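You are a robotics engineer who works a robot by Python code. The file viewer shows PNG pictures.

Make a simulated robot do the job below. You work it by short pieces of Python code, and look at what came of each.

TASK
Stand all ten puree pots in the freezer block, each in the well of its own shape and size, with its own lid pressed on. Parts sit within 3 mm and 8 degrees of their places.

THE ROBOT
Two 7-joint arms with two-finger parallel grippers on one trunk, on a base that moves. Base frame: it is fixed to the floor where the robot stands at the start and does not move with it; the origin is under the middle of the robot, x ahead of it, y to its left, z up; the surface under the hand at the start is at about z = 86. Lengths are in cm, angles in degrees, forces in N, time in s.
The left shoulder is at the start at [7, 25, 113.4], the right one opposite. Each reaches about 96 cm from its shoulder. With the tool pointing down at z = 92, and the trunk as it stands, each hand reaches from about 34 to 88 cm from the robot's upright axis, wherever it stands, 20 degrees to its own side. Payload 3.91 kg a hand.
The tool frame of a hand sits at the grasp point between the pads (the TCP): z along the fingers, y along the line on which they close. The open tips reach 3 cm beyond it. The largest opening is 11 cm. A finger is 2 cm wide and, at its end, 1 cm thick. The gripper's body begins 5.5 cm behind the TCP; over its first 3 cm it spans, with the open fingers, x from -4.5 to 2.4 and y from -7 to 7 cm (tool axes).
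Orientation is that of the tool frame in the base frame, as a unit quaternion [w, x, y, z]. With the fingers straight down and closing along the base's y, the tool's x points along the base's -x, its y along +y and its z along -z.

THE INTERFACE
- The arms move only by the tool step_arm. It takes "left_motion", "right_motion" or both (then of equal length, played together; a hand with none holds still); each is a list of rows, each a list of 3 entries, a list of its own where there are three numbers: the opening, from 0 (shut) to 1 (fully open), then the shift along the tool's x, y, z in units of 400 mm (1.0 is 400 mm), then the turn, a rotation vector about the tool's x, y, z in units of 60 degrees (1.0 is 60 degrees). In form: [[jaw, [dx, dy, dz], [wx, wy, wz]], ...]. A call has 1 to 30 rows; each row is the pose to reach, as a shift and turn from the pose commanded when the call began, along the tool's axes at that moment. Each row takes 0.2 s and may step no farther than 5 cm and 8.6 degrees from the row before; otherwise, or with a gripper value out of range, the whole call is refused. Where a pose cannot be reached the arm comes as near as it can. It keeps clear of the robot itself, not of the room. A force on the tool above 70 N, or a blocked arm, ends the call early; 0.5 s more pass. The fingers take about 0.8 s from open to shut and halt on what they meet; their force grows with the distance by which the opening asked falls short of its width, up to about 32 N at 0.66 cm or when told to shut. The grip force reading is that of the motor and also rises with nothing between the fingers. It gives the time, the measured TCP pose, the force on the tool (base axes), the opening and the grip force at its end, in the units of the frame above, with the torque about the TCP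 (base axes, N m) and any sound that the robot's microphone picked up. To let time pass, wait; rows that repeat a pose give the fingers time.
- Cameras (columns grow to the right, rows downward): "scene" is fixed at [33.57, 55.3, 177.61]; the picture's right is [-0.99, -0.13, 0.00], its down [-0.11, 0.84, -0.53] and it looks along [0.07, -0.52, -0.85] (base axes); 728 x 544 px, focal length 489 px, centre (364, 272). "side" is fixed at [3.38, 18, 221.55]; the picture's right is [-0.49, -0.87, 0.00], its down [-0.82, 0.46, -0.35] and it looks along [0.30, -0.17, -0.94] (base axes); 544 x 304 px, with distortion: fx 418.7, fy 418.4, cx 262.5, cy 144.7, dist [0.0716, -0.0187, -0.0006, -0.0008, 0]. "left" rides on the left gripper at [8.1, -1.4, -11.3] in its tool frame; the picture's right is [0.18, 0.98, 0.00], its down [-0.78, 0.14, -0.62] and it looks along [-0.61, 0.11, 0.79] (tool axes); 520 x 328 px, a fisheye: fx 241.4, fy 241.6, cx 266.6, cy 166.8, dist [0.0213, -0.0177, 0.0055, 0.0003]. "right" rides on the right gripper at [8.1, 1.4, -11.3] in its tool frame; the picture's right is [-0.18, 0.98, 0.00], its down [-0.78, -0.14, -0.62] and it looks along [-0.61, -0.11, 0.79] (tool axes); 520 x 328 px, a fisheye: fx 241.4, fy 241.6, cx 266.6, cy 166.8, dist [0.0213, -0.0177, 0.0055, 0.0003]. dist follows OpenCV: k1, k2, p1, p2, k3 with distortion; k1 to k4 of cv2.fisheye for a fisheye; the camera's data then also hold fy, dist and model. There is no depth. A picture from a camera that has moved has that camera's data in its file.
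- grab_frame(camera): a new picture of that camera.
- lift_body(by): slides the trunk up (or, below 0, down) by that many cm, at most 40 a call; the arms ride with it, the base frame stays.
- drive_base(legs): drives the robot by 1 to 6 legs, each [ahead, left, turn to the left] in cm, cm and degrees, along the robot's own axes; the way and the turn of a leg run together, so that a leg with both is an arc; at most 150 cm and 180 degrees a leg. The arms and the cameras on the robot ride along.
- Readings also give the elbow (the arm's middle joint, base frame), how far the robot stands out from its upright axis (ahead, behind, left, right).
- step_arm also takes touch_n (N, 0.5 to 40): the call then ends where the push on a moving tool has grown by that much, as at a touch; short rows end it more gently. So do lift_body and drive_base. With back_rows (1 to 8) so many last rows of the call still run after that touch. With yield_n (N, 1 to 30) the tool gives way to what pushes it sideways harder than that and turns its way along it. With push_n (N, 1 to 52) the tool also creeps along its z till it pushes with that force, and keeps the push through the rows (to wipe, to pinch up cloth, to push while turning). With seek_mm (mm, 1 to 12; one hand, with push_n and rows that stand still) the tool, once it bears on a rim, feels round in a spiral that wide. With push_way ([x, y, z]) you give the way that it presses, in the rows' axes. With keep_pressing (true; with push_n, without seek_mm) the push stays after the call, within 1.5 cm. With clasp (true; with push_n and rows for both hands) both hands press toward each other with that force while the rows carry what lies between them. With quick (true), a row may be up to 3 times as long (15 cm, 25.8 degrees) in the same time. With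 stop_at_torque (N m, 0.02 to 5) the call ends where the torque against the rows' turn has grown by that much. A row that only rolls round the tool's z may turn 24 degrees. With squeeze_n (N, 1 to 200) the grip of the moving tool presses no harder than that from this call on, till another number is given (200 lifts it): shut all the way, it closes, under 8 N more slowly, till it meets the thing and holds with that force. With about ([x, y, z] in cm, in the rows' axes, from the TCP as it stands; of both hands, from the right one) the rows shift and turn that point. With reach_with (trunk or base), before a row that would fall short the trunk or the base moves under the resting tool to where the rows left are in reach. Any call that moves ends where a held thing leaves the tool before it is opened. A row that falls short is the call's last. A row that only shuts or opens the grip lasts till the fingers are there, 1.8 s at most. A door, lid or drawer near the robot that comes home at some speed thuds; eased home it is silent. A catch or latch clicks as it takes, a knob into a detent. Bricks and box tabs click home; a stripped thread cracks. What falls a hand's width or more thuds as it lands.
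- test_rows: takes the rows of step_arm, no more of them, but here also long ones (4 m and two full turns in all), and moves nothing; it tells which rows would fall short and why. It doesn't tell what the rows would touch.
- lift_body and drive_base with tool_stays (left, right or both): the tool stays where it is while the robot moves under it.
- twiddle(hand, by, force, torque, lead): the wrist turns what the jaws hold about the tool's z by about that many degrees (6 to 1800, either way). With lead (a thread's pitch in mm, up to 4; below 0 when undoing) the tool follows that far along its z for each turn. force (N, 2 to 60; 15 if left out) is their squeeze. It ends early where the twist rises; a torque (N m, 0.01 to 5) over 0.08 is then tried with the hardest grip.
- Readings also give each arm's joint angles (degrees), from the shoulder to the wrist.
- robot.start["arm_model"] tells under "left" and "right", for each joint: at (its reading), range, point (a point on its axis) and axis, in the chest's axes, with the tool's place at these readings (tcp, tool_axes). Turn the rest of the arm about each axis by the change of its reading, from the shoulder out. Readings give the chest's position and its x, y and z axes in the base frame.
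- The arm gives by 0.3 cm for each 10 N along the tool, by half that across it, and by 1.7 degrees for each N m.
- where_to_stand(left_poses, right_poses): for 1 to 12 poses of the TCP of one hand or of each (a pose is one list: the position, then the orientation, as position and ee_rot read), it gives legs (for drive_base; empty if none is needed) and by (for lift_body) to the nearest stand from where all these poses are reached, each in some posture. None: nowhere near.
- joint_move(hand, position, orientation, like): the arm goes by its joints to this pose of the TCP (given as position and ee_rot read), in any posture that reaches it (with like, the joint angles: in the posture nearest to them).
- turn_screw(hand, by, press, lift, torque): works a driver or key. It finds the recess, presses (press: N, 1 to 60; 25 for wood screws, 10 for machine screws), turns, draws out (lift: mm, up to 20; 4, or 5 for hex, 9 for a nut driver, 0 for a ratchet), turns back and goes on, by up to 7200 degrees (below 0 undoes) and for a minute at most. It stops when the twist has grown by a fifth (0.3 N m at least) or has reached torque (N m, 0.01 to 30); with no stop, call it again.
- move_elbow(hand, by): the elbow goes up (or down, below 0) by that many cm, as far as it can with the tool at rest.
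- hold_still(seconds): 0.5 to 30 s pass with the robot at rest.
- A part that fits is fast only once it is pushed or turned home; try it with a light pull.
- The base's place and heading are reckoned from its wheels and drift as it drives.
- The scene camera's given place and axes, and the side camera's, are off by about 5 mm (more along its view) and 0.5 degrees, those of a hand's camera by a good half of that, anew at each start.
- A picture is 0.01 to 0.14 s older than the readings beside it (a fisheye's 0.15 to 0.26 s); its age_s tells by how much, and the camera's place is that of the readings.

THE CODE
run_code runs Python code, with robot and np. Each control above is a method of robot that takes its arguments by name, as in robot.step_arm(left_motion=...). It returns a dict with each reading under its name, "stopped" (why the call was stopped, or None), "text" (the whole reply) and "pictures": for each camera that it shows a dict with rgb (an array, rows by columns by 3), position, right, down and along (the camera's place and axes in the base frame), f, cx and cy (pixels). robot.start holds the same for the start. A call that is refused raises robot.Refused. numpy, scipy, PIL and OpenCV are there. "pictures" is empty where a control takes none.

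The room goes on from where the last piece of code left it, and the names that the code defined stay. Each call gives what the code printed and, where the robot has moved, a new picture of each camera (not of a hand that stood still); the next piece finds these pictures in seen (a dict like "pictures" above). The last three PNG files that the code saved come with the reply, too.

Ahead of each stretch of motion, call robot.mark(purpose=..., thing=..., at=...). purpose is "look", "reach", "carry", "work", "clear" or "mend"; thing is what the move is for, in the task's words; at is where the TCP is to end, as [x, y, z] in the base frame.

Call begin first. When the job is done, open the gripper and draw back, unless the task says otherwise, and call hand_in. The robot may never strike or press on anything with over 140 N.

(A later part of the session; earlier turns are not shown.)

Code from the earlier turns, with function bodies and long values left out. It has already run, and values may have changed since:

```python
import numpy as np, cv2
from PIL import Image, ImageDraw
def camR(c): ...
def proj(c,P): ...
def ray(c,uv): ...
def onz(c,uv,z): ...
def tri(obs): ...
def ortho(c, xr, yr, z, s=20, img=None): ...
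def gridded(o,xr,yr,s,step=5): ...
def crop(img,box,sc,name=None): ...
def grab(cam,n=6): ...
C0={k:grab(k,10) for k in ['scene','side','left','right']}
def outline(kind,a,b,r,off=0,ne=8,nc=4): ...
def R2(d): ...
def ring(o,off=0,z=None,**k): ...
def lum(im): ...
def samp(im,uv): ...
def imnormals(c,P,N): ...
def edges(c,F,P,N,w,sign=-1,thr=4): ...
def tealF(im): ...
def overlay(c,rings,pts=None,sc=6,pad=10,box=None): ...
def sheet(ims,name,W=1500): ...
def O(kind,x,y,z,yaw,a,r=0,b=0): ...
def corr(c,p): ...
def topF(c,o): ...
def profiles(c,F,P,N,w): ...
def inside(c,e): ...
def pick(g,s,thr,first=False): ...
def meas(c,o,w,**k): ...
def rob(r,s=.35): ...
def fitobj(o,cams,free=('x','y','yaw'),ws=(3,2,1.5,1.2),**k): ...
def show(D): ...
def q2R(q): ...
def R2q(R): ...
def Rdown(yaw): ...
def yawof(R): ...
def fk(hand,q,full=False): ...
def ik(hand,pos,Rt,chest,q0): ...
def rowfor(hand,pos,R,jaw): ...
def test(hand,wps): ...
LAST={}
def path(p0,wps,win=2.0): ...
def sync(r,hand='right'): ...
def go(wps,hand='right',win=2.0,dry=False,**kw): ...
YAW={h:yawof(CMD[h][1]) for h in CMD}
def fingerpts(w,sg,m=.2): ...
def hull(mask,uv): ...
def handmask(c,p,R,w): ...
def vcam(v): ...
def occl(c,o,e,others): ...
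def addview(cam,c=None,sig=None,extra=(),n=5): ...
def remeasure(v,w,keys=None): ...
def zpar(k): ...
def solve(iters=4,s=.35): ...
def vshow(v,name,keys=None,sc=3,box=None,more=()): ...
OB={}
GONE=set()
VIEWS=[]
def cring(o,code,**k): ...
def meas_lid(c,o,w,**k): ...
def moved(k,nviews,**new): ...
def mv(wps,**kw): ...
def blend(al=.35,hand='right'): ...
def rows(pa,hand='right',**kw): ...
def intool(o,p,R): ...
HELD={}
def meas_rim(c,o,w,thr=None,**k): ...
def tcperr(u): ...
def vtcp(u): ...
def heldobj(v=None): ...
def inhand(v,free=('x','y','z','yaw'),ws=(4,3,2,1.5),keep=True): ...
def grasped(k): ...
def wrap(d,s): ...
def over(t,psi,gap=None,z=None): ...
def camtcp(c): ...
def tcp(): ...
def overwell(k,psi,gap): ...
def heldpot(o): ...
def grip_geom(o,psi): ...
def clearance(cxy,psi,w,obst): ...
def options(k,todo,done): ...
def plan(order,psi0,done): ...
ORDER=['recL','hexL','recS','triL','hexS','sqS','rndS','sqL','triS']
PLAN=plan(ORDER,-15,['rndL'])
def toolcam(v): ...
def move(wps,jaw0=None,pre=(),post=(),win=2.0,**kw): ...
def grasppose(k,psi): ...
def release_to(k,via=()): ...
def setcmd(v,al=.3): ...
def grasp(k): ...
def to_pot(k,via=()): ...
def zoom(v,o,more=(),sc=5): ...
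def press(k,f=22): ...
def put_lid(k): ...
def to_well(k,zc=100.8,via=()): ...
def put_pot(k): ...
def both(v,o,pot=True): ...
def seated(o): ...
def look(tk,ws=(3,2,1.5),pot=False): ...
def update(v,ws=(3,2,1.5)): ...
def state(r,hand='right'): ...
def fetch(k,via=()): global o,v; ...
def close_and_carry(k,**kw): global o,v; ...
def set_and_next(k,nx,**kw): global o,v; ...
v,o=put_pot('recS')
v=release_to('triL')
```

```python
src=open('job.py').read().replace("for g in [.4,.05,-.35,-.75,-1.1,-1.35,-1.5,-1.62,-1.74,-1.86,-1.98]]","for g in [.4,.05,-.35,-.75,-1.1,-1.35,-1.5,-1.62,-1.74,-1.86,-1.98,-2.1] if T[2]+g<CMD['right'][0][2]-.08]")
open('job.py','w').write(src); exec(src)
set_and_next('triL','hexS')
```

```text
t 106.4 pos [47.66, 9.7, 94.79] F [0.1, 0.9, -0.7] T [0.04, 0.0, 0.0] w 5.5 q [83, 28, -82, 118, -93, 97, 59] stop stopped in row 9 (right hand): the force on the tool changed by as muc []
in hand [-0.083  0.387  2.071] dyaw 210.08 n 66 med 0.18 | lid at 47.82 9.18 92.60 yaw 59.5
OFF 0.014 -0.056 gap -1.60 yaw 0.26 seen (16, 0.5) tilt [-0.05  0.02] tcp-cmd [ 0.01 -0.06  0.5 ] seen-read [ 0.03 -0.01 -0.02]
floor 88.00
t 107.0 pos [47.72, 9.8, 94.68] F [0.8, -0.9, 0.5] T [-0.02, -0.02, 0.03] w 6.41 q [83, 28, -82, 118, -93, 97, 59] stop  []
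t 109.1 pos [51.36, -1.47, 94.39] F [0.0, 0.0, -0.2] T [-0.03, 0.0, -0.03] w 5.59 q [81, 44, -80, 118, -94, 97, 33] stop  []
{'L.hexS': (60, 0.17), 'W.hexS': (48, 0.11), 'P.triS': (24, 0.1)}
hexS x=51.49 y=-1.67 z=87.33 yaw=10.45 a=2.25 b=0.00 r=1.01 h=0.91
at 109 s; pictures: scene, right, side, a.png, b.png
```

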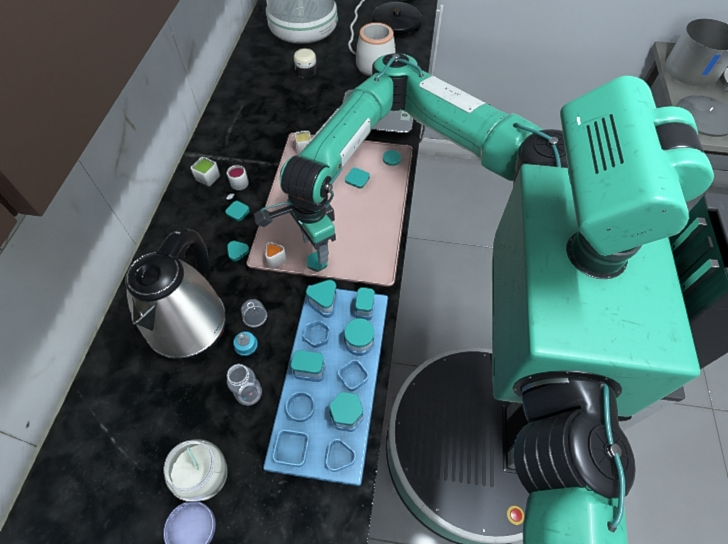

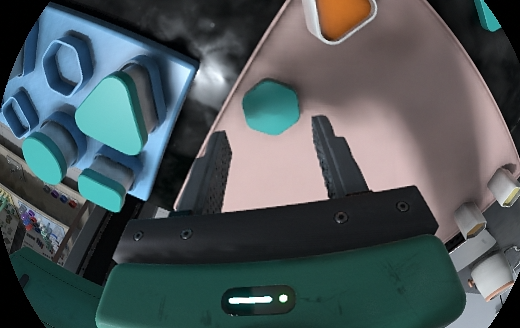

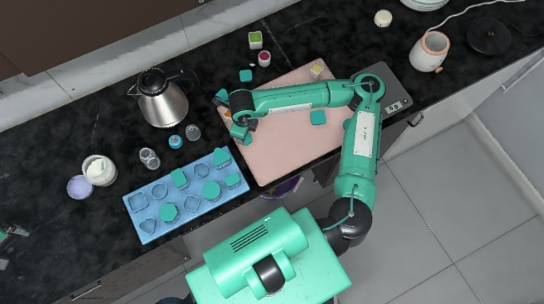

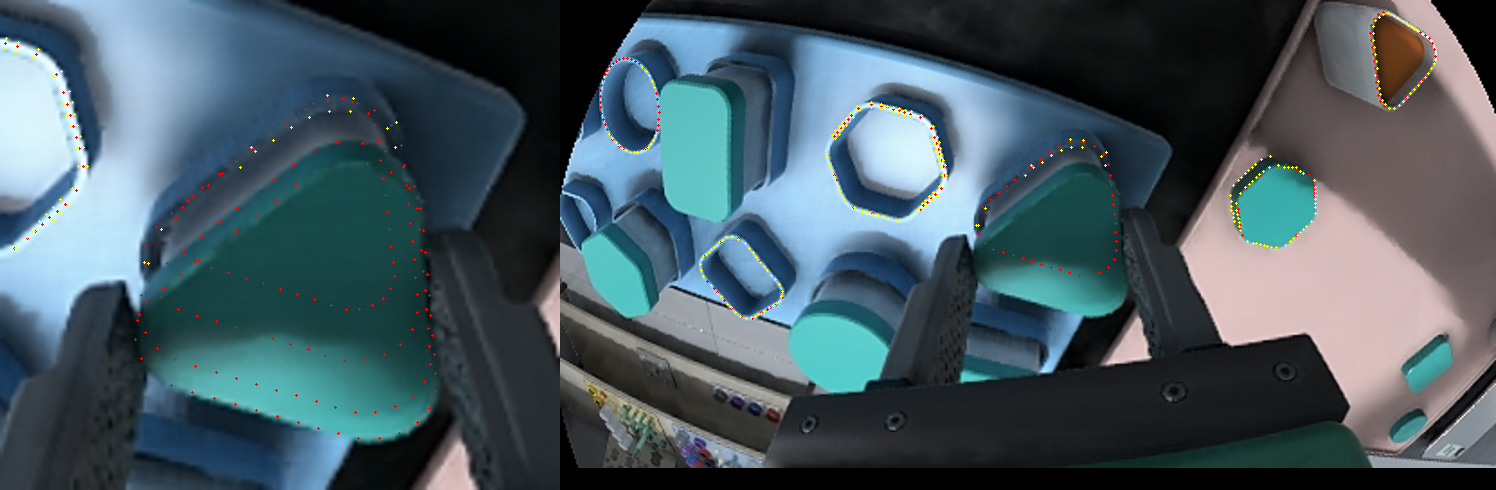

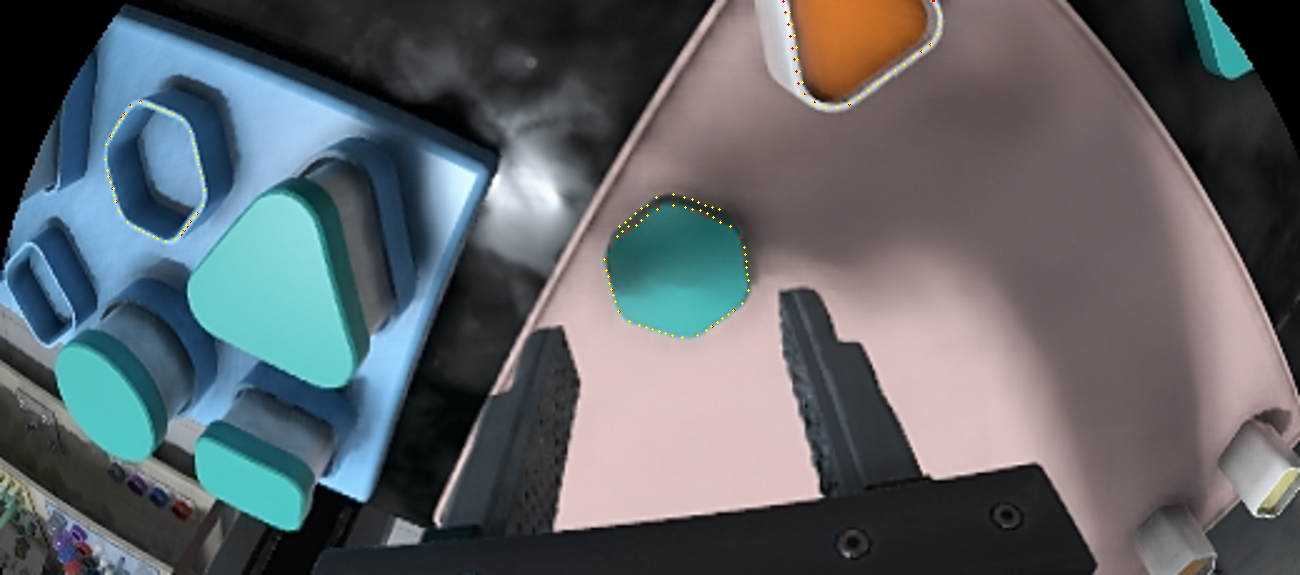

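```python
def footprint(u,k,ps,xr,yr,z,s=50,op=.4):
    im=gridded(ortho(vcam(u),xr,yr,z,s),xr,yr,s,1); d=ImageDraw.Draw(im); G,w=grasppose(k,ps)
    for sy in(-1,1):
        q=[G[:2]+(Rdown(G[3])@[sx,sy*(w/2+op+t),0])[:2] for sx,t in[(-1,0),(1,0),(1,1),(-1,1)]]
        d.polygon([((yr[1]-b)*s,(xr[1]-a)*s) for a,b in q],outline='red')
    return im
sheet([footprint(u,'hexS',YAW['right'],(45,57),(-7,4),86.7) for u in (v,VIEWS[9])],'a.png')
crop(VIEWS[-2]['c']['rgb']*1.8,(180,100,360,200),7,'b.png')
tc=toolcam(v)
print(onz(tc,[(150+329/5-.5,659/5-.5),(150+278/5-.5,667/5-.5),(150+858/5-.5,577/5-.5),(150+920/5-.5,572/5-.5)],2.95))
```

```text
[[ 0.97307717 -3.59296953  2.95      ]
 [ 0.99559271 -4.33048885  2.95      ]
 [ 0.95305252  3.50831129  2.95      ]
 [ 0.90957046  4.33841463  2.95      ]]
at 109 s; pictures: a.png, b.png
```

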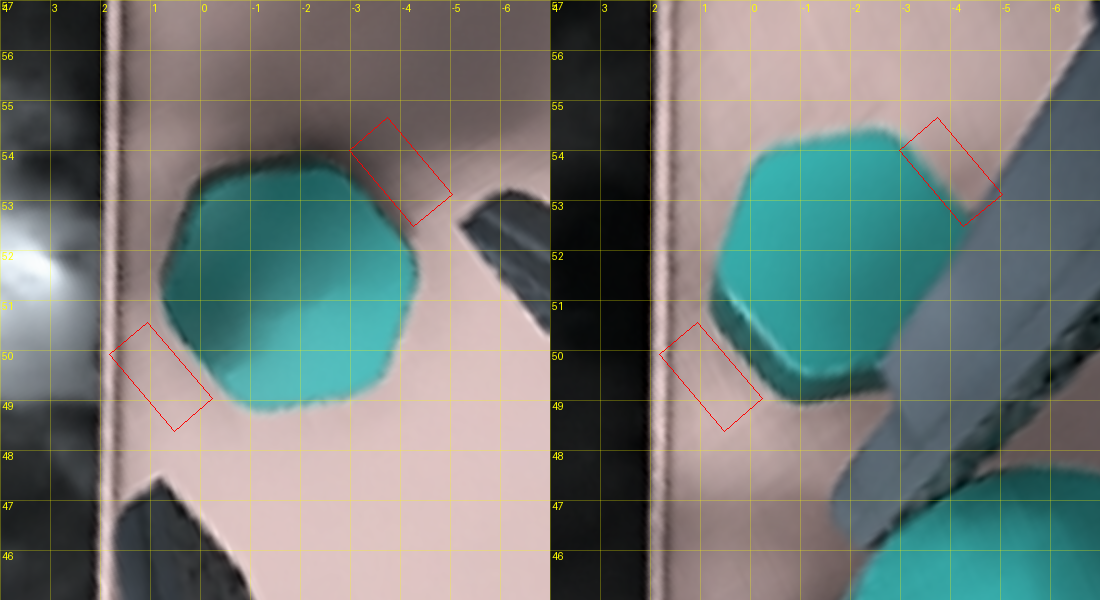

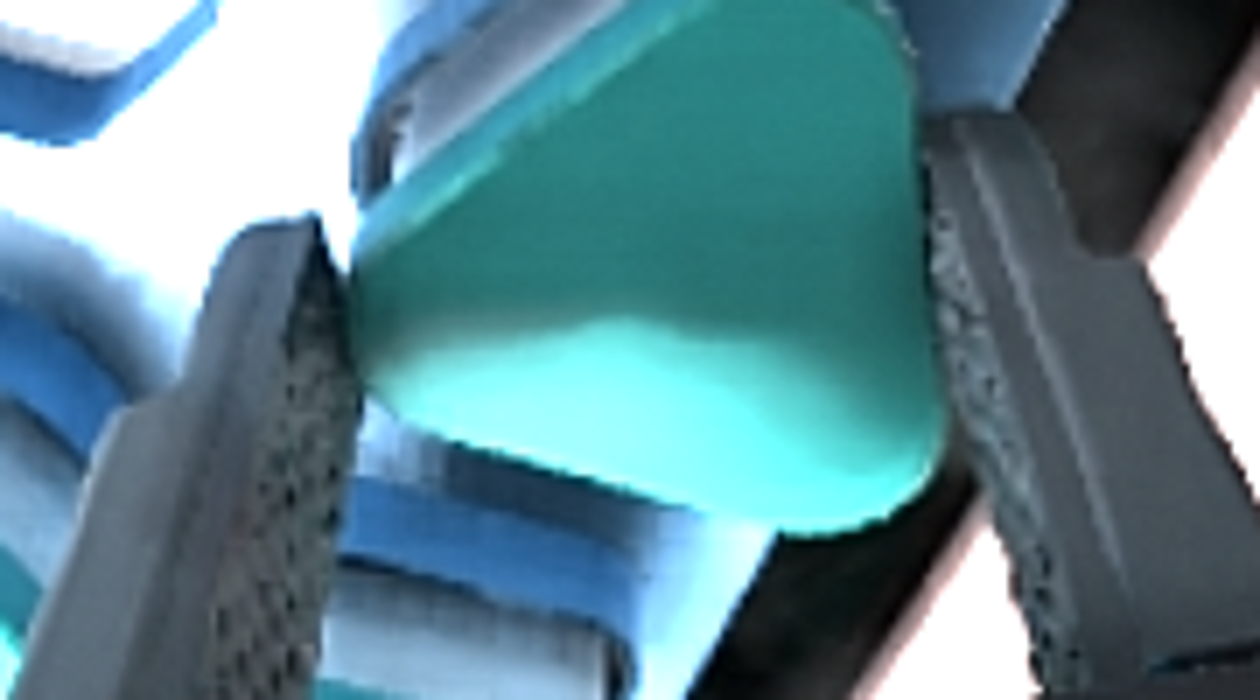

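```python
ops=[op for op in options('hexS',ORDER[4:],['rndL']+ORDER[:4]) if abs(op[0]+79.5)<5]
for op in ops: print(np.round(op,1))
PLAN['hexS']=[op for op in ops if abs(op[1]+54.6)<5 and abs(op[2]+90.6)<5][0]
open('job.py','a').write('''
def grasp(k,psi=None):
    G,w=grasppose(k,YAW['right'] if psi is None else psi)
    move([(G[0],G[1],G[2]+(2.5 if psi is None else 1.8),G[3],w+1.,2),(G[0],G[1],G[2]+.3,G[3],w+.9,1.6 if psi is None else .8),(*G,w+.8,.4)],post=[(*G,0)],win=1.5)
    p,R=tcp(); o=OB['L.'+k]; HELD.update(k='L.'+k,q=intool(o,p,R),dyaw=o['yaw']-yawof(R)); GONE.add('L.'+k)
    v=addview('right',extra=[heldobj()],sz=.07); update(v,(3,1.5)); o=inhand(v); HELD['q'][2]+=.9*(o['z']-OB['L.'+k]['z']); o=inhand(v,('x','y','yaw','a','b')); setcmd(v); print('width model %.2f'%w,'tcp',vtcp(v)[0].round(2),v['res'])
    return v,o
''')
exec(open('job.py').read())
def fetch(k,via=(),psi=None):
    global v,o
    G,w=grasppose(k,YAW['right'] if psi is None else psi); v,o=grasp(k,psi); zoom(v,o,sc=3).save('b.png')
    assert abs(LAST['right_grip_width']-w)<.2
    v,o=to_pot(k,via); print(v['res']); both(v,o,False)
fetch('hexS',psi=-79.5)
```

```text
[ -79.5 -174.3 -210.9    4.5    2.5    4.7    0.6]
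[ -79.5 -174.3 -150.9    4.5    2.5    4.7    1.3]
[ -79.5 -174.3  -90.9    4.5    2.5    4.7    2. ]
[ -79.5 -114.3 -210.9    4.5    2.5    2.1    0.6]
[ -79.5 -114.3 -150.9    4.5    2.5    2.1    1.3]
[ -79.5 -114.3  -90.9    4.5    2.5    2.1    2. ]
[ -79.5 -114.3  -30.9    4.5    2.5    2.1    0.6]
[ -79.5  -54.3 -150.9    4.5    2.5    2.1    1.3]
[-79.5 -54.3 -90.9   4.5   2.5   2.1   2. ]
[-79.5 -54.3 -30.9   4.5   2.5   2.1   0.6]
[-79.5 -54.3  29.1   4.5   2.5   2.1   1.3]
t 112.7 pos [51.37, -1.57, 89.51] F [-0.8, -0.2, -0.3] T [-0.01, 0.01, 0.01] w 4.49 q [79, 44, -84, 118, -99, 92, -28] stop  []
in hand [-0.003 -0.044  2.072] dyaw 89.97 n 89 med 0.10 | lid at 51.41 -1.63 87.47 yaw 10.5
in hand [-0.079 -0.056  2.196] dyaw 89.93 n 89 med 0.10 | lid at 51.41 -1.71 87.35 yaw 10.5
width model 4.51 tcp [51.44 -1.62 89.55] {'L.triS': (45, 0.09), 'P.triS': (32, 0.1)}
t 116.2 pos [53.69, -35.95, 97.13] F [-0.2, -0.2, -0.1] T [0.0, -0.02, 0.0] w 4.49 q [80, 78, -74, 102, -91, 96, -102] stop  []
in hand [-0.101 -0.061  2.197] dyaw 91.01 n 76 med 0.10 | lid at 53.72 -36.06 94.95 yaw 36.8
OFF 0.013 -0.050 gap 3.26 yaw 0.83 seen (20, 0.13) tilt [-0.12 -0.07] tcp-cmd [-0.   -0.04  0.06] seen-read [0.01 0.05 0.1 ]
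{'P.hexS': (20, 0.13), 'L.rndS': (60, 0.11), 'P.rndS': (36, 0.11), 'P.sqS': (12, 0.11)}
at 116 s; pictures: scene, right, side, b.png, a.png
```

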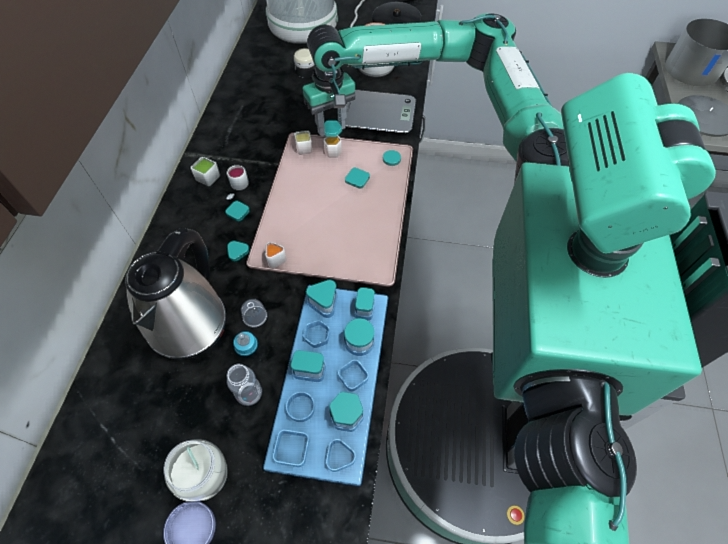

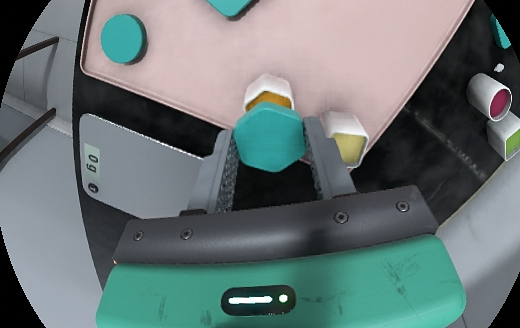

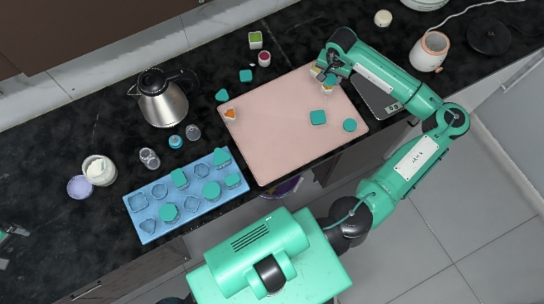

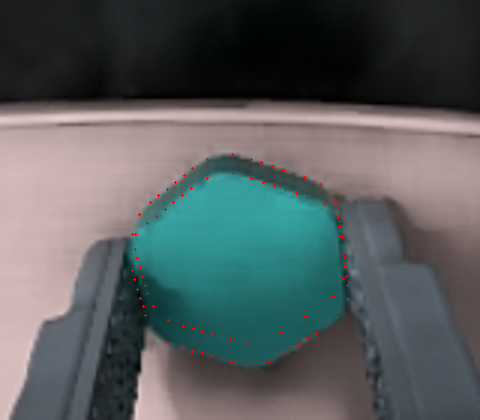

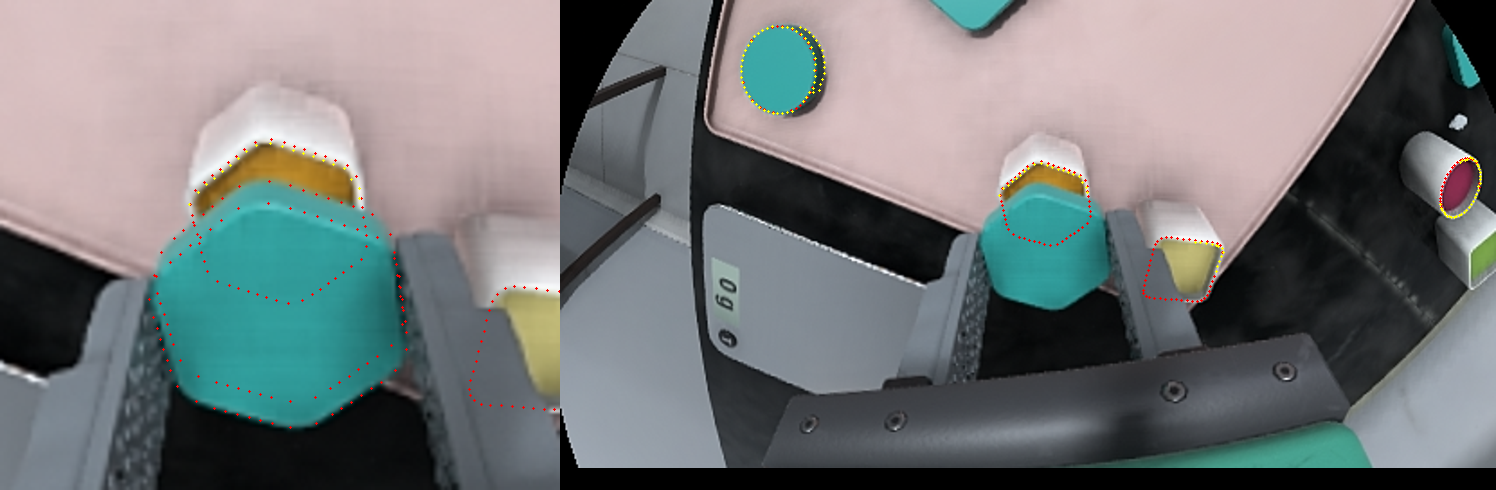

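```python
HELD['dyaw']=90.3
close_and_carry('hexS')
```

```text
t 117.4 pos [53.59, -35.81, 94.27] F [0.2, -0.3, -0.5] T [-0.02, -0.01, -0.02] w 4.49 q [77, 78, -76, 102, -92, 92, -102] stop  []
in hand [-0.095 -0.057  2.197] dyaw 90.49 n 83 med 0.13 | lid at 53.68 -35.99 92.15 yaw 36.3
OFF -0.025 0.020 gap 0.46 yaw 0.30 seen None tilt [0.15 0.01] tcp-cmd [-0.03  0.02  0.16] seen-read [ 0.07 -0.06  0.13]
t 118.9 pos [53.57, -35.86, 93.41] F [-0.3, -0.1, -1.0] T [-0.03, -0.02, -0.03] w 4.49 q [76, 78, -76, 102, -93, 91, -102] stop  []
in hand [-0.096 -0.058  2.197] dyaw 90.49 n 85 med 0.13 | lid at 53.69 -36.00 91.24 yaw 35.8
OFF -0.009 0.014 gap -0.46 yaw -0.20 seen None tilt [ 0.07 -0.03] tcp-cmd [-0.    0.    0.06] seen-read [0.05 0.07 0.09]
t 119.9 pos [53.57, -35.84, 93.18] F [-1.0, -1.6, 22.5] T [-0.09, 0.15, 0.02] w 4.49 q [76, 78, -76, 102, -93, 91, -102] stop  ['heard: snap']
in hand [-0.096 -0.059  2.197] dyaw 90.38 n 86 med 0.12 | lid at 53.69 -36.01 90.91 yaw 35.7
OFF -0.016 0.002 gap -0.78 yaw -0.34 seen None tilt [ 0.25 -0.19] tcp-cmd [-0.01 -0.   -0.27] seen-read [-0.11 -0.04 -0.06]
snapped True
t 124.5 pos [47.97, 16.81, 97.01] F [0.3, 0.1, -1.3] T [-0.02, -0.01, 0.02] w 4.49 q [88, 18, -84, 110, -90, 96, 4] stop  []
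in hand [-0.065 -0.033  2.197] dyaw 90.51 n 73 med 0.20 | lid at 47.99 16.73 94.73 yaw -0.8
OFF -0.018 0.107 gap 0.52 yaw -0.04 seen (19, 0.12) tilt [-0.27 -0.16] tcp-cmd [-0.01  0.12 -0.18] seen-read [ 0.02 -0.05  0.06]
{'W.hexS': (19, 0.12), 'L.triS': (16, 0.08), 'W.sqS': (47, 0.08)}
at 125 s; pictures: scene, right, side, b.png, a.png
```

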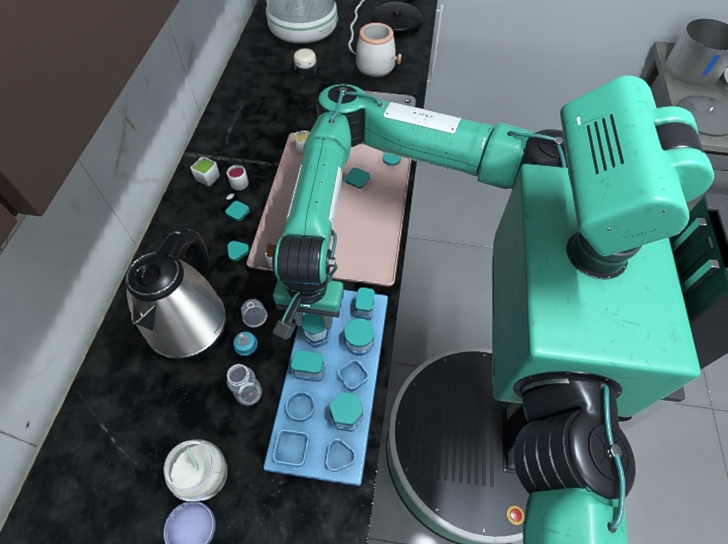

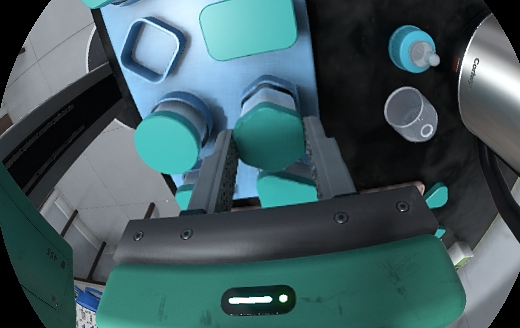

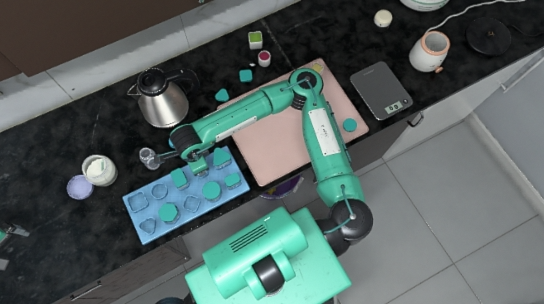

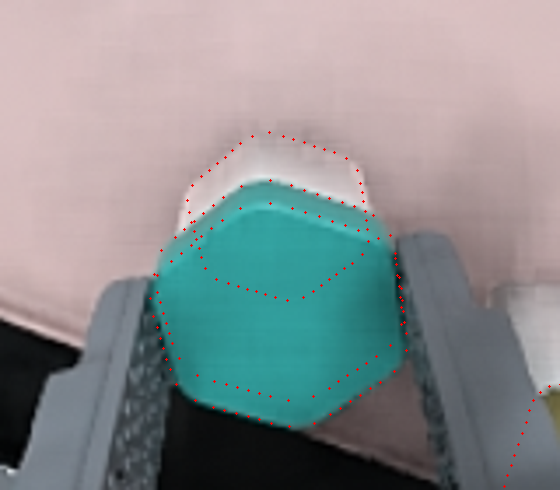

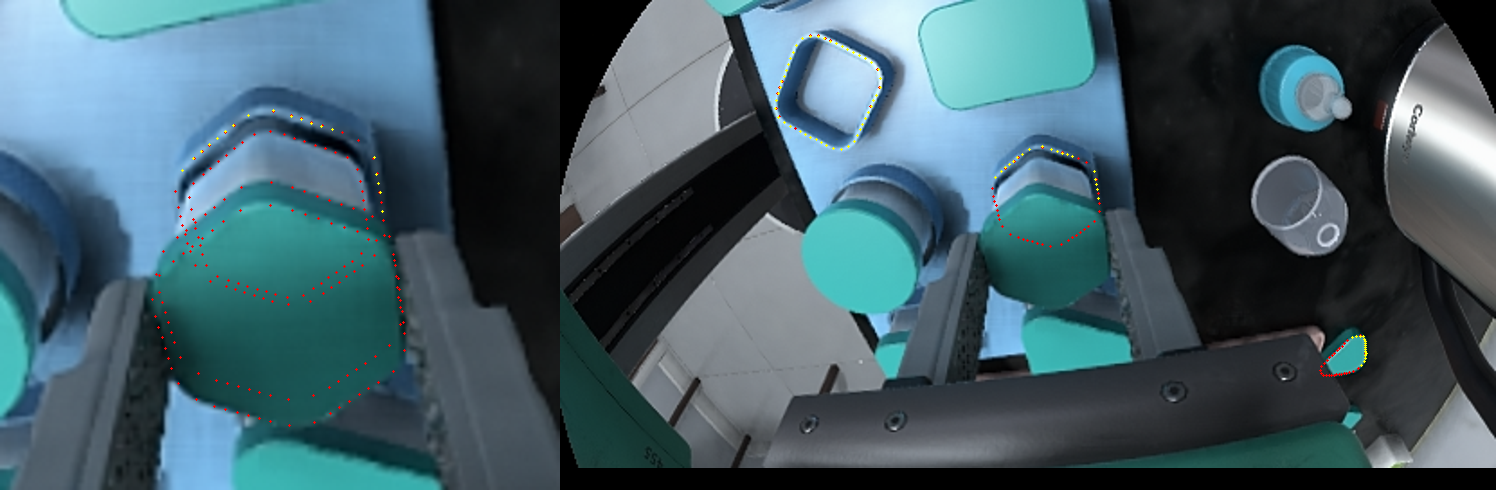

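```python
v,o=put_pot('hexS'); print(seated(o))
sc,sd=vcam(VIEWS[0]),vcam(VIEWS[1])
def plane(c,a,b): d=ray(c,[a,b]); n=np.cross(d[0],d[1]); return n,n@c['position']
n1,d1=plane(sc,(177,0),(42,213)); n2,d2=plane(sd,(20,76),(204,5))
for y in(-20,10): print('cabinet edge',np.linalg.solve([n1,n2,[0,1,0]],[d1,d2,y]))
print('wall',onz(sc,[(255,0),(130,270)],86.05))
u1=VIEWS[3]; u2=[u for u in VIEWS if 'p' in u and abs(u['p'][1]-24)<1 and abs(u['p'][0]-48)<1][0]
g=lambda im:255*(im/255)**.5
sheet([crop(g(sc['rgb']),(120,215,230,305),6),crop(g(sd['rgb']),(130,55,210,115),9),crop(g(u1['c']['rgb']),(420,190,520,270),7),crop(g(v['c']['rgb']),(430,100,520,260),4)],'a.png')
```

```text
t 127.2 pos [47.96, 16.8, 94.78] F [-1.3, 0.1, 0.2] T [0.02, -0.03, 0.02] w 4.49 q [86, 18, -85, 110, -92, 94, 4] stop stopped in row 11 (right hand): the force on the tool changed by as mu []
in hand [-0.067 -0.039  2.197] dyaw 90.54 n 74 med 0.22 | lid at 48.03 16.61 92.58 yaw -0.8
OFF 0.040 -0.008 gap -1.63 yaw -0.01 seen (34, 0.17) tilt [-0.33 -0.13] tcp-cmd [ 0.05 -0.01  0.47] seen-read [0.07 0.08 0.08]
floor 87.98
True
cabinet edge [ 48.80479568 -20.         161.11684593]
cabinet edge [ 55.69552495  10.         154.11287791]
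wall [[  92.07036518 -103.66072727   86.05      ]
 [  92.26189093    5.88934698   86.05      ]]
at 127 s; pictures: scene, right, side, a.png
```

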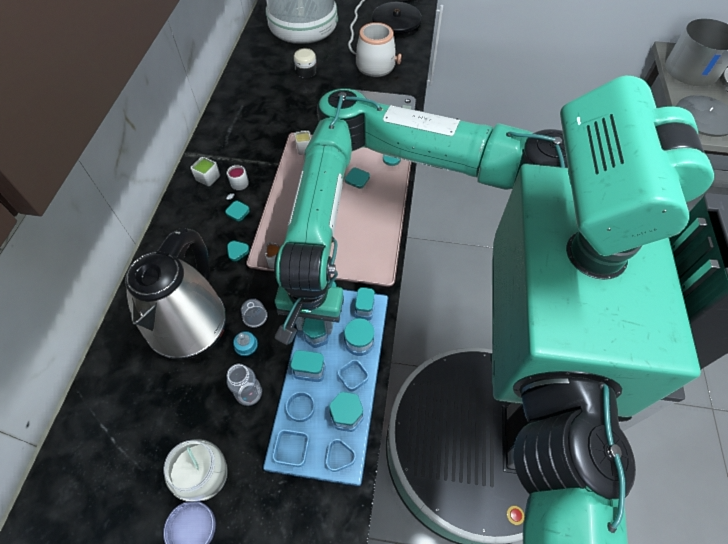

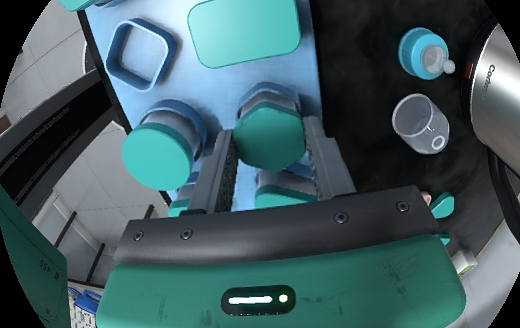

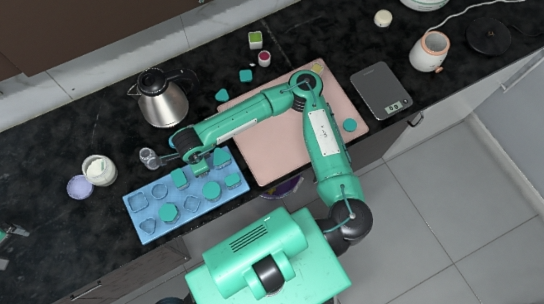

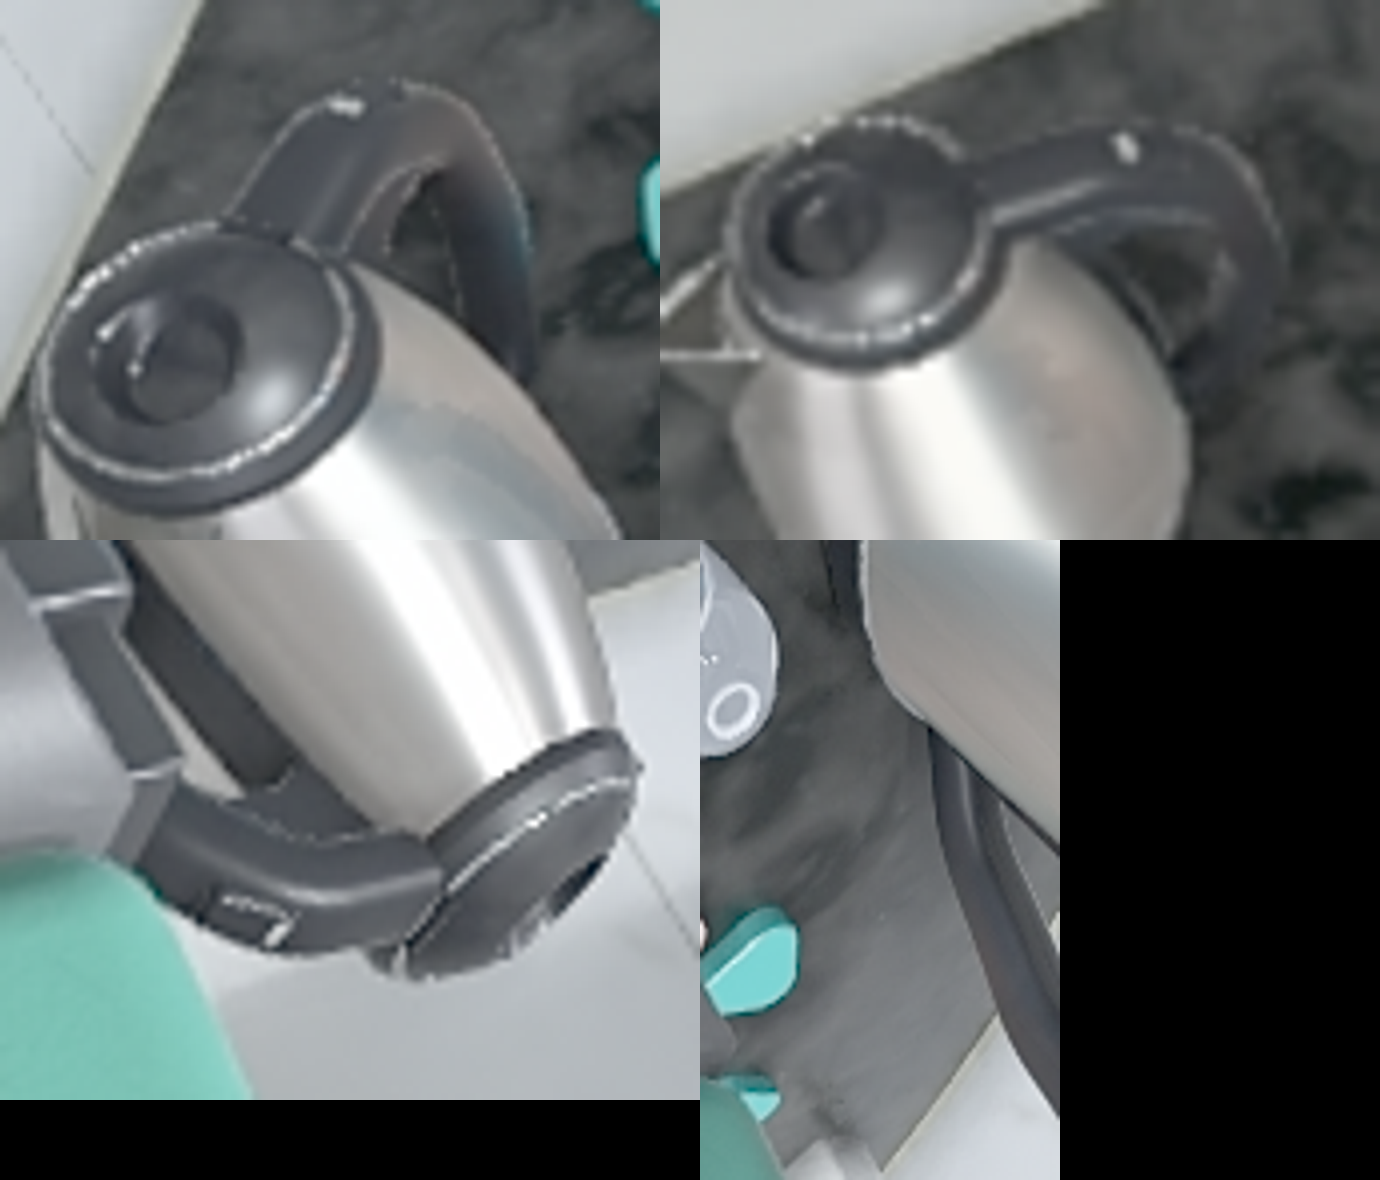

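```python
from matplotlib.path import Path as _P
```

```text
Traceback (most recent call last):
  File "code49", line 2, in <module>
    from matplotlib.path import Path as _P
ModuleNotFoundError: No module named 'matplotlib'
at 127 s; pictures: none, as the robot has not moved
```

```python
polys=[(sc,np.array([(225,225),(270,150),(320,95),(380,78),(440,92),(490,140),(525,220),(538,300),(535,400),(470,330),(450,250),(450,180),(400,190),(360,260),(300,250)])/6+[119.5,214.5]),
(sd,(np.array([(960,160),(1060,130),(1150,118),(1230,150),(1280,230),(1280,300),(1240,370),(1190,400),(1170,360),(1210,300),(1215,230),(1100,235),(1000,240)])-[660,0])/9+[129.5,54.5]),
(C0['left'],np.array([(330,290),(250,295),(160,320),(105,370),(83,430),(88,480),(130,540),(200,590),(340,625),(355,520),(220,465),(160,440),(200,390),(320,345)])/4+[129.5,-.5])]
G3=np.stack(np.meshgrid(np.arange(66,84,.25),np.arange(-3,14,.25),np.arange(88,112,.25),indexing='ij'),-1).reshape(-1,3)
for c,pl in polys:
    H,W=c['rgb'].shape[:2]; m=np.zeros((H*4,W*4),np.uint8); cv2.fillPoly(m,[np.round(pl*4).astype(np.int32)],1); m=cv2.dilate(m,np.ones((7,7),np.uint8))
    q=np.round(proj(c,G3)*4).astype(int); G3=G3[m[np.clip(q[:,1],0,H*4-1),np.clip(q[:,0],0,W*4-1)]>0]
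HANDLE=G3
for z in range(88,112,2):
    s_=G3[(G3[:,2]>=z)&(G3[:,2]<z+2)]
    if len(s_): print(z,s_.min(0)[:2],s_.max(0)[:2])
```

```text
88 [72.5   2.25] [83.5  8.5]
90 [71.5  2.5] [83.25  9.25]
92 [71.    2.75] [83.25  9.5 ]
94 [70.5   2.75] [82.5  9.5]
96 [70.  3.] [81.75  9.75]
98 [69.25  3.25] [80.5   9.75]
100 [69.    3.75] [79.75 10.75]
102 [69.5  4. ] [78.75 11.75]
104 [70.25  5.25] [77.5  12.75]
106 [69.5  6.5] [76. 13.]
108 [68.75  8.  ] [74.5  13.25]
110 [68.75  9.25] [73.  13.5]
at 127 s; pictures: none, as the robot has not moved
```

```python
v=release_to('sqS',via=[(58,-7,98,-103)]); vshow(v,'b.png',sc=2.5,box=(0,0,520,230))
```

```text
t 127.9 pos [47.95, 16.73, 94.86] F [-0.1, -1.1, 0.5] T [-0.01, -0.02, -0.01] w 5.41 q [86, 18, -85, 111, -92, 94, 4] stop  []
t 131.2 pos [73.2, -13.55, 94.47] F [-0.2, 0.0, 0.0] T [-0.01, -0.01, 0.0] w 5.41 q [86, 38, -83, 73, -94, 93, -32] stop  []
{'P.sqL': (47, 0.15), 'L.triS': (26, 0.28), 'P.triS': (41, 0.06), 'L.sqS': (46, 0.22)}
sqS x=73.15 y=-13.49 z=86.94 yaw=-23.46 a=2.20 b=0.00 r=0.99 h=0.91
at 131 s; pictures: scene, right, side, b.png
```

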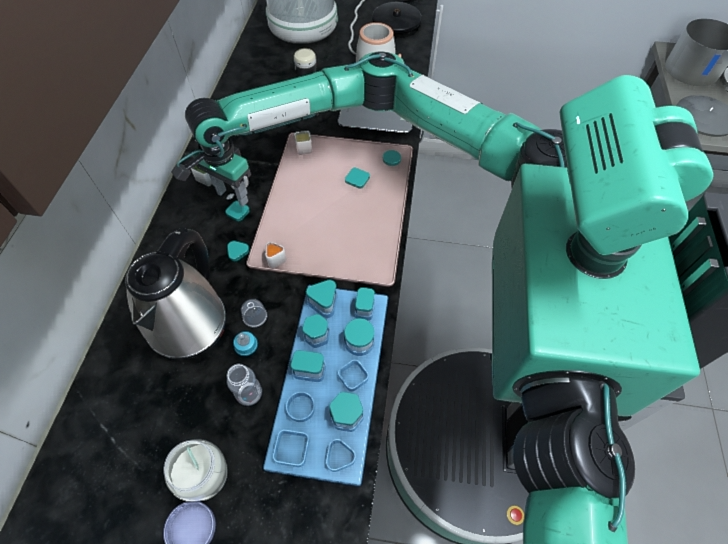

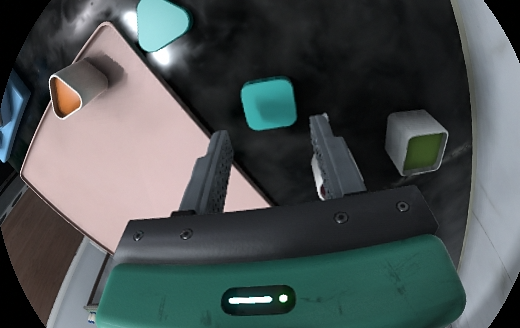

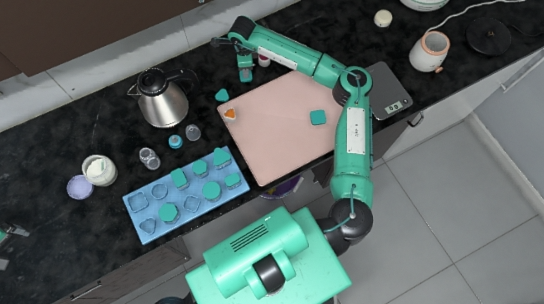

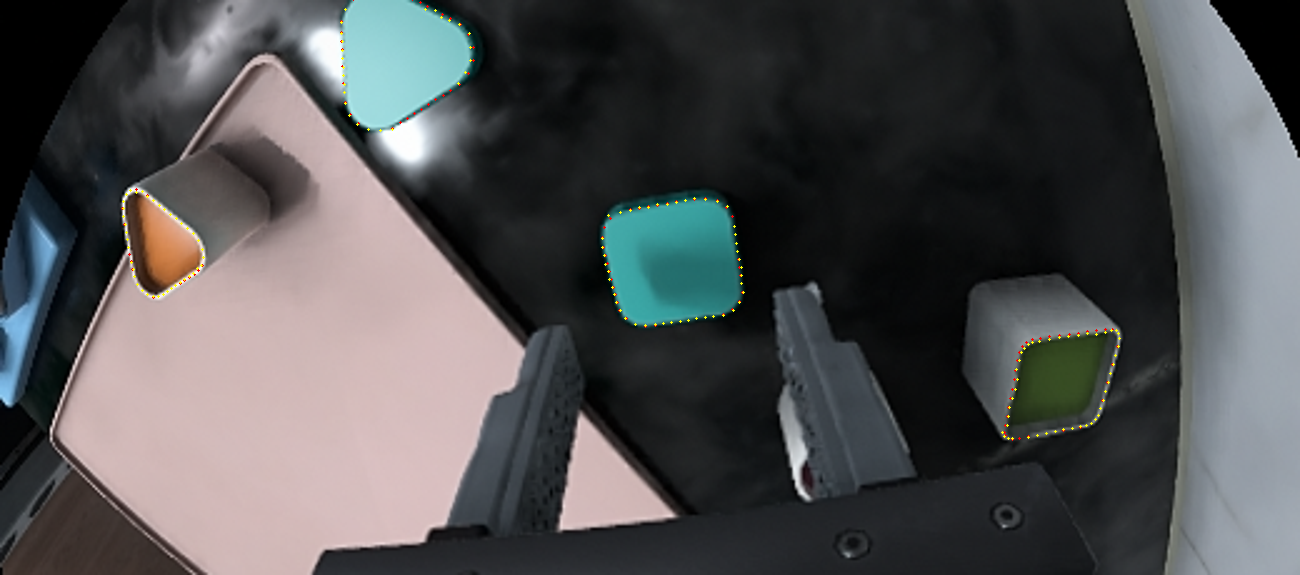

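```python
fetch('sqS')
```

```text
t 133.5 pos [73.13, -13.36, 89.09] F [0.1, 0.5, -0.1] T [0.01, 0.01, -0.02] w 4.26 q [82, 38, -84, 73, -96, 89, -32] stop  []
in hand [-0.148 -0.043  2.073] dyaw 89.77 n 48 med 0.10 | lid at 73.06 -13.46 86.95 yaw -23.6
in hand [-0.158 -0.044  2.088] dyaw 89.79 n 48 med 0.10 | lid at 73.06 -13.47 86.94 yaw -23.6
width model 4.40 tcp [ 73.15 -13.35  89.03] {'L.triS': (34, 0.09)}
t 136.5 pos [61.26, -36.07, 96.93] F [-0.3, -0.4, -0.3] T [-0.05, 0.0, 0.01] w 4.26 q [87, 68, -82, 87, -91, 95, -91] stop  []
in hand [-0.172 -0.025  2.089] dyaw 89.68 n 71 med 0.12 | lid at 61.41 -36.28 94.91 yaw 20.3
OFF -0.005 -0.168 gap 3.23 yaw -0.51 seen (19, 0.2) tilt [0.09 0.13] tcp-cmd [ 0.   -0.17  0.02] seen-read [-0.04  0.09  0.05]
{'L.sqL': (20, 0.07), 'P.sqL': (12, 0.06), 'L.rndS': (61, 0.09), 'P.rndS': (22, 0.07), 'P.sqS': (19, 0.2)}
at 136 s; pictures: scene, right, side, b.png, a.png
```

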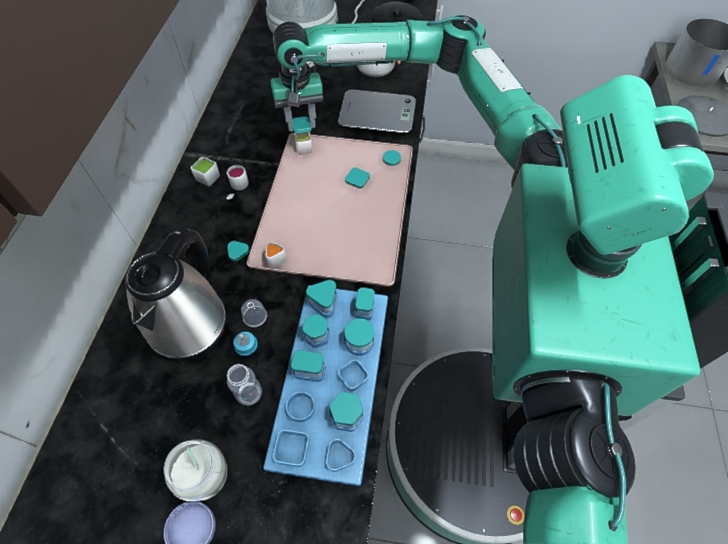

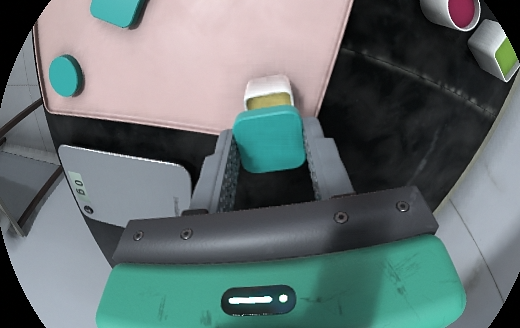

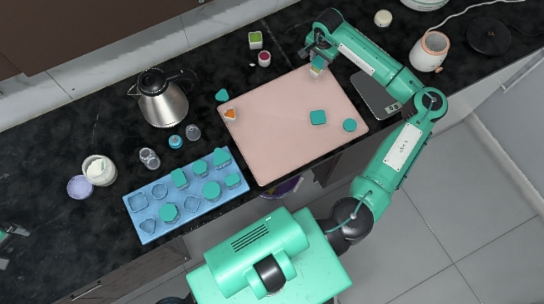

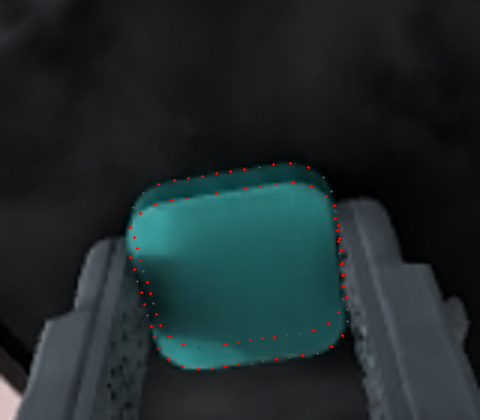

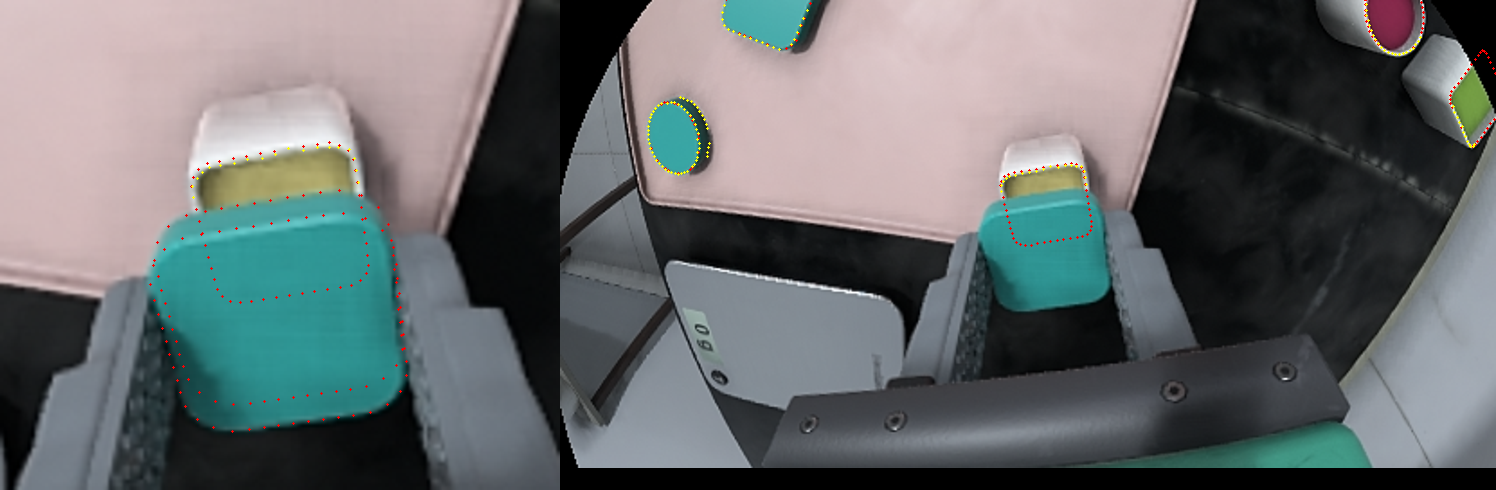

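```python
close_and_carry('sqS')
```

```text
t 137.7 pos [61.22, -35.72, 94.03] F [0.0, -0.1, 0.2] T [0.0, 0.0, 0.03] w 4.26 q [84, 68, -83, 88, -92, 92, -92] stop  []
in hand [-0.173 -0.035  2.089] dyaw 89.77 n 72 med 0.11 | lid at 61.38 -36.04 92.06 yaw 20.8
OFF -0.033 0.069 gap 0.38 yaw 0.02 seen None tilt [-0.   -0.01] tcp-cmd [-0.02  0.07  0.08] seen-read [-0.03 -0.01  0.07]
t 139.2 pos [61.34, -35.71, 93.23] F [0.5, 0.4, 0.3] T [-0.02, 0.03, -0.01] w 4.26 q [84, 68, -83, 88, -92, 91, -92] stop  []
in hand [-0.17  -0.043  2.09 ] dyaw 90.13 n 72 med 0.10 | lid at 61.41 -36.04 91.27 yaw 21.2
OFF 0.001 0.069 gap -0.41 yaw 0.40 seen None tilt [-0.07  0.01] tcp-cmd [0.02 0.04 0.11] seen-read [0.01 0.05 0.27]
t 140.2 pos [61.29, -35.81, 93.0] F [-1.4, -2.7, 21.1] T [-0.14, 0.18, -0.01] w 4.26 q [83, 68, -83, 87, -93, 91, -92] stop  ['heard: snap']
in hand [-0.172 -0.042  2.09 ] dyaw 90.20 n 72 med 0.11 | lid at 61.47 -36.01 90.93 yaw 21.2
OFF 0.060 0.101 gap -0.75 yaw 0.37 seen None tilt [ 0.09 -0.3 ] tcp-cmd [ 0.06  0.04 -0.14] seen-read [-0.06  0.03 -0.01]
snapped True
t 145.2 pos [39.08, 24.32, 96.82] F [0.5, 0.1, -0.8] T [-0.01, 0.02, 0.0] w 4.26 q [90, 5, -86, 114, -89, 94, -26] stop  []
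in hand [-0.164 -0.056  2.09 ] dyaw 89.84 n 59 med 0.19 | lid at 39.28 24.10 94.76 yaw 43.9
OFF -0.201 -0.023 gap 0.54 yaw -0.06 seen (18, 0.1) tilt [0.07 0.23] tcp-cmd [-0.19 -0.03 -0.16] seen-read [-0.13  0.04  0.07]
{'W.sqL': (48, 0.11), 'W.rndS': (45, 0.09), 'W.sqS': (18, 0.1)}
at 145 s; pictures: scene, right, side, b.png, a.png
```

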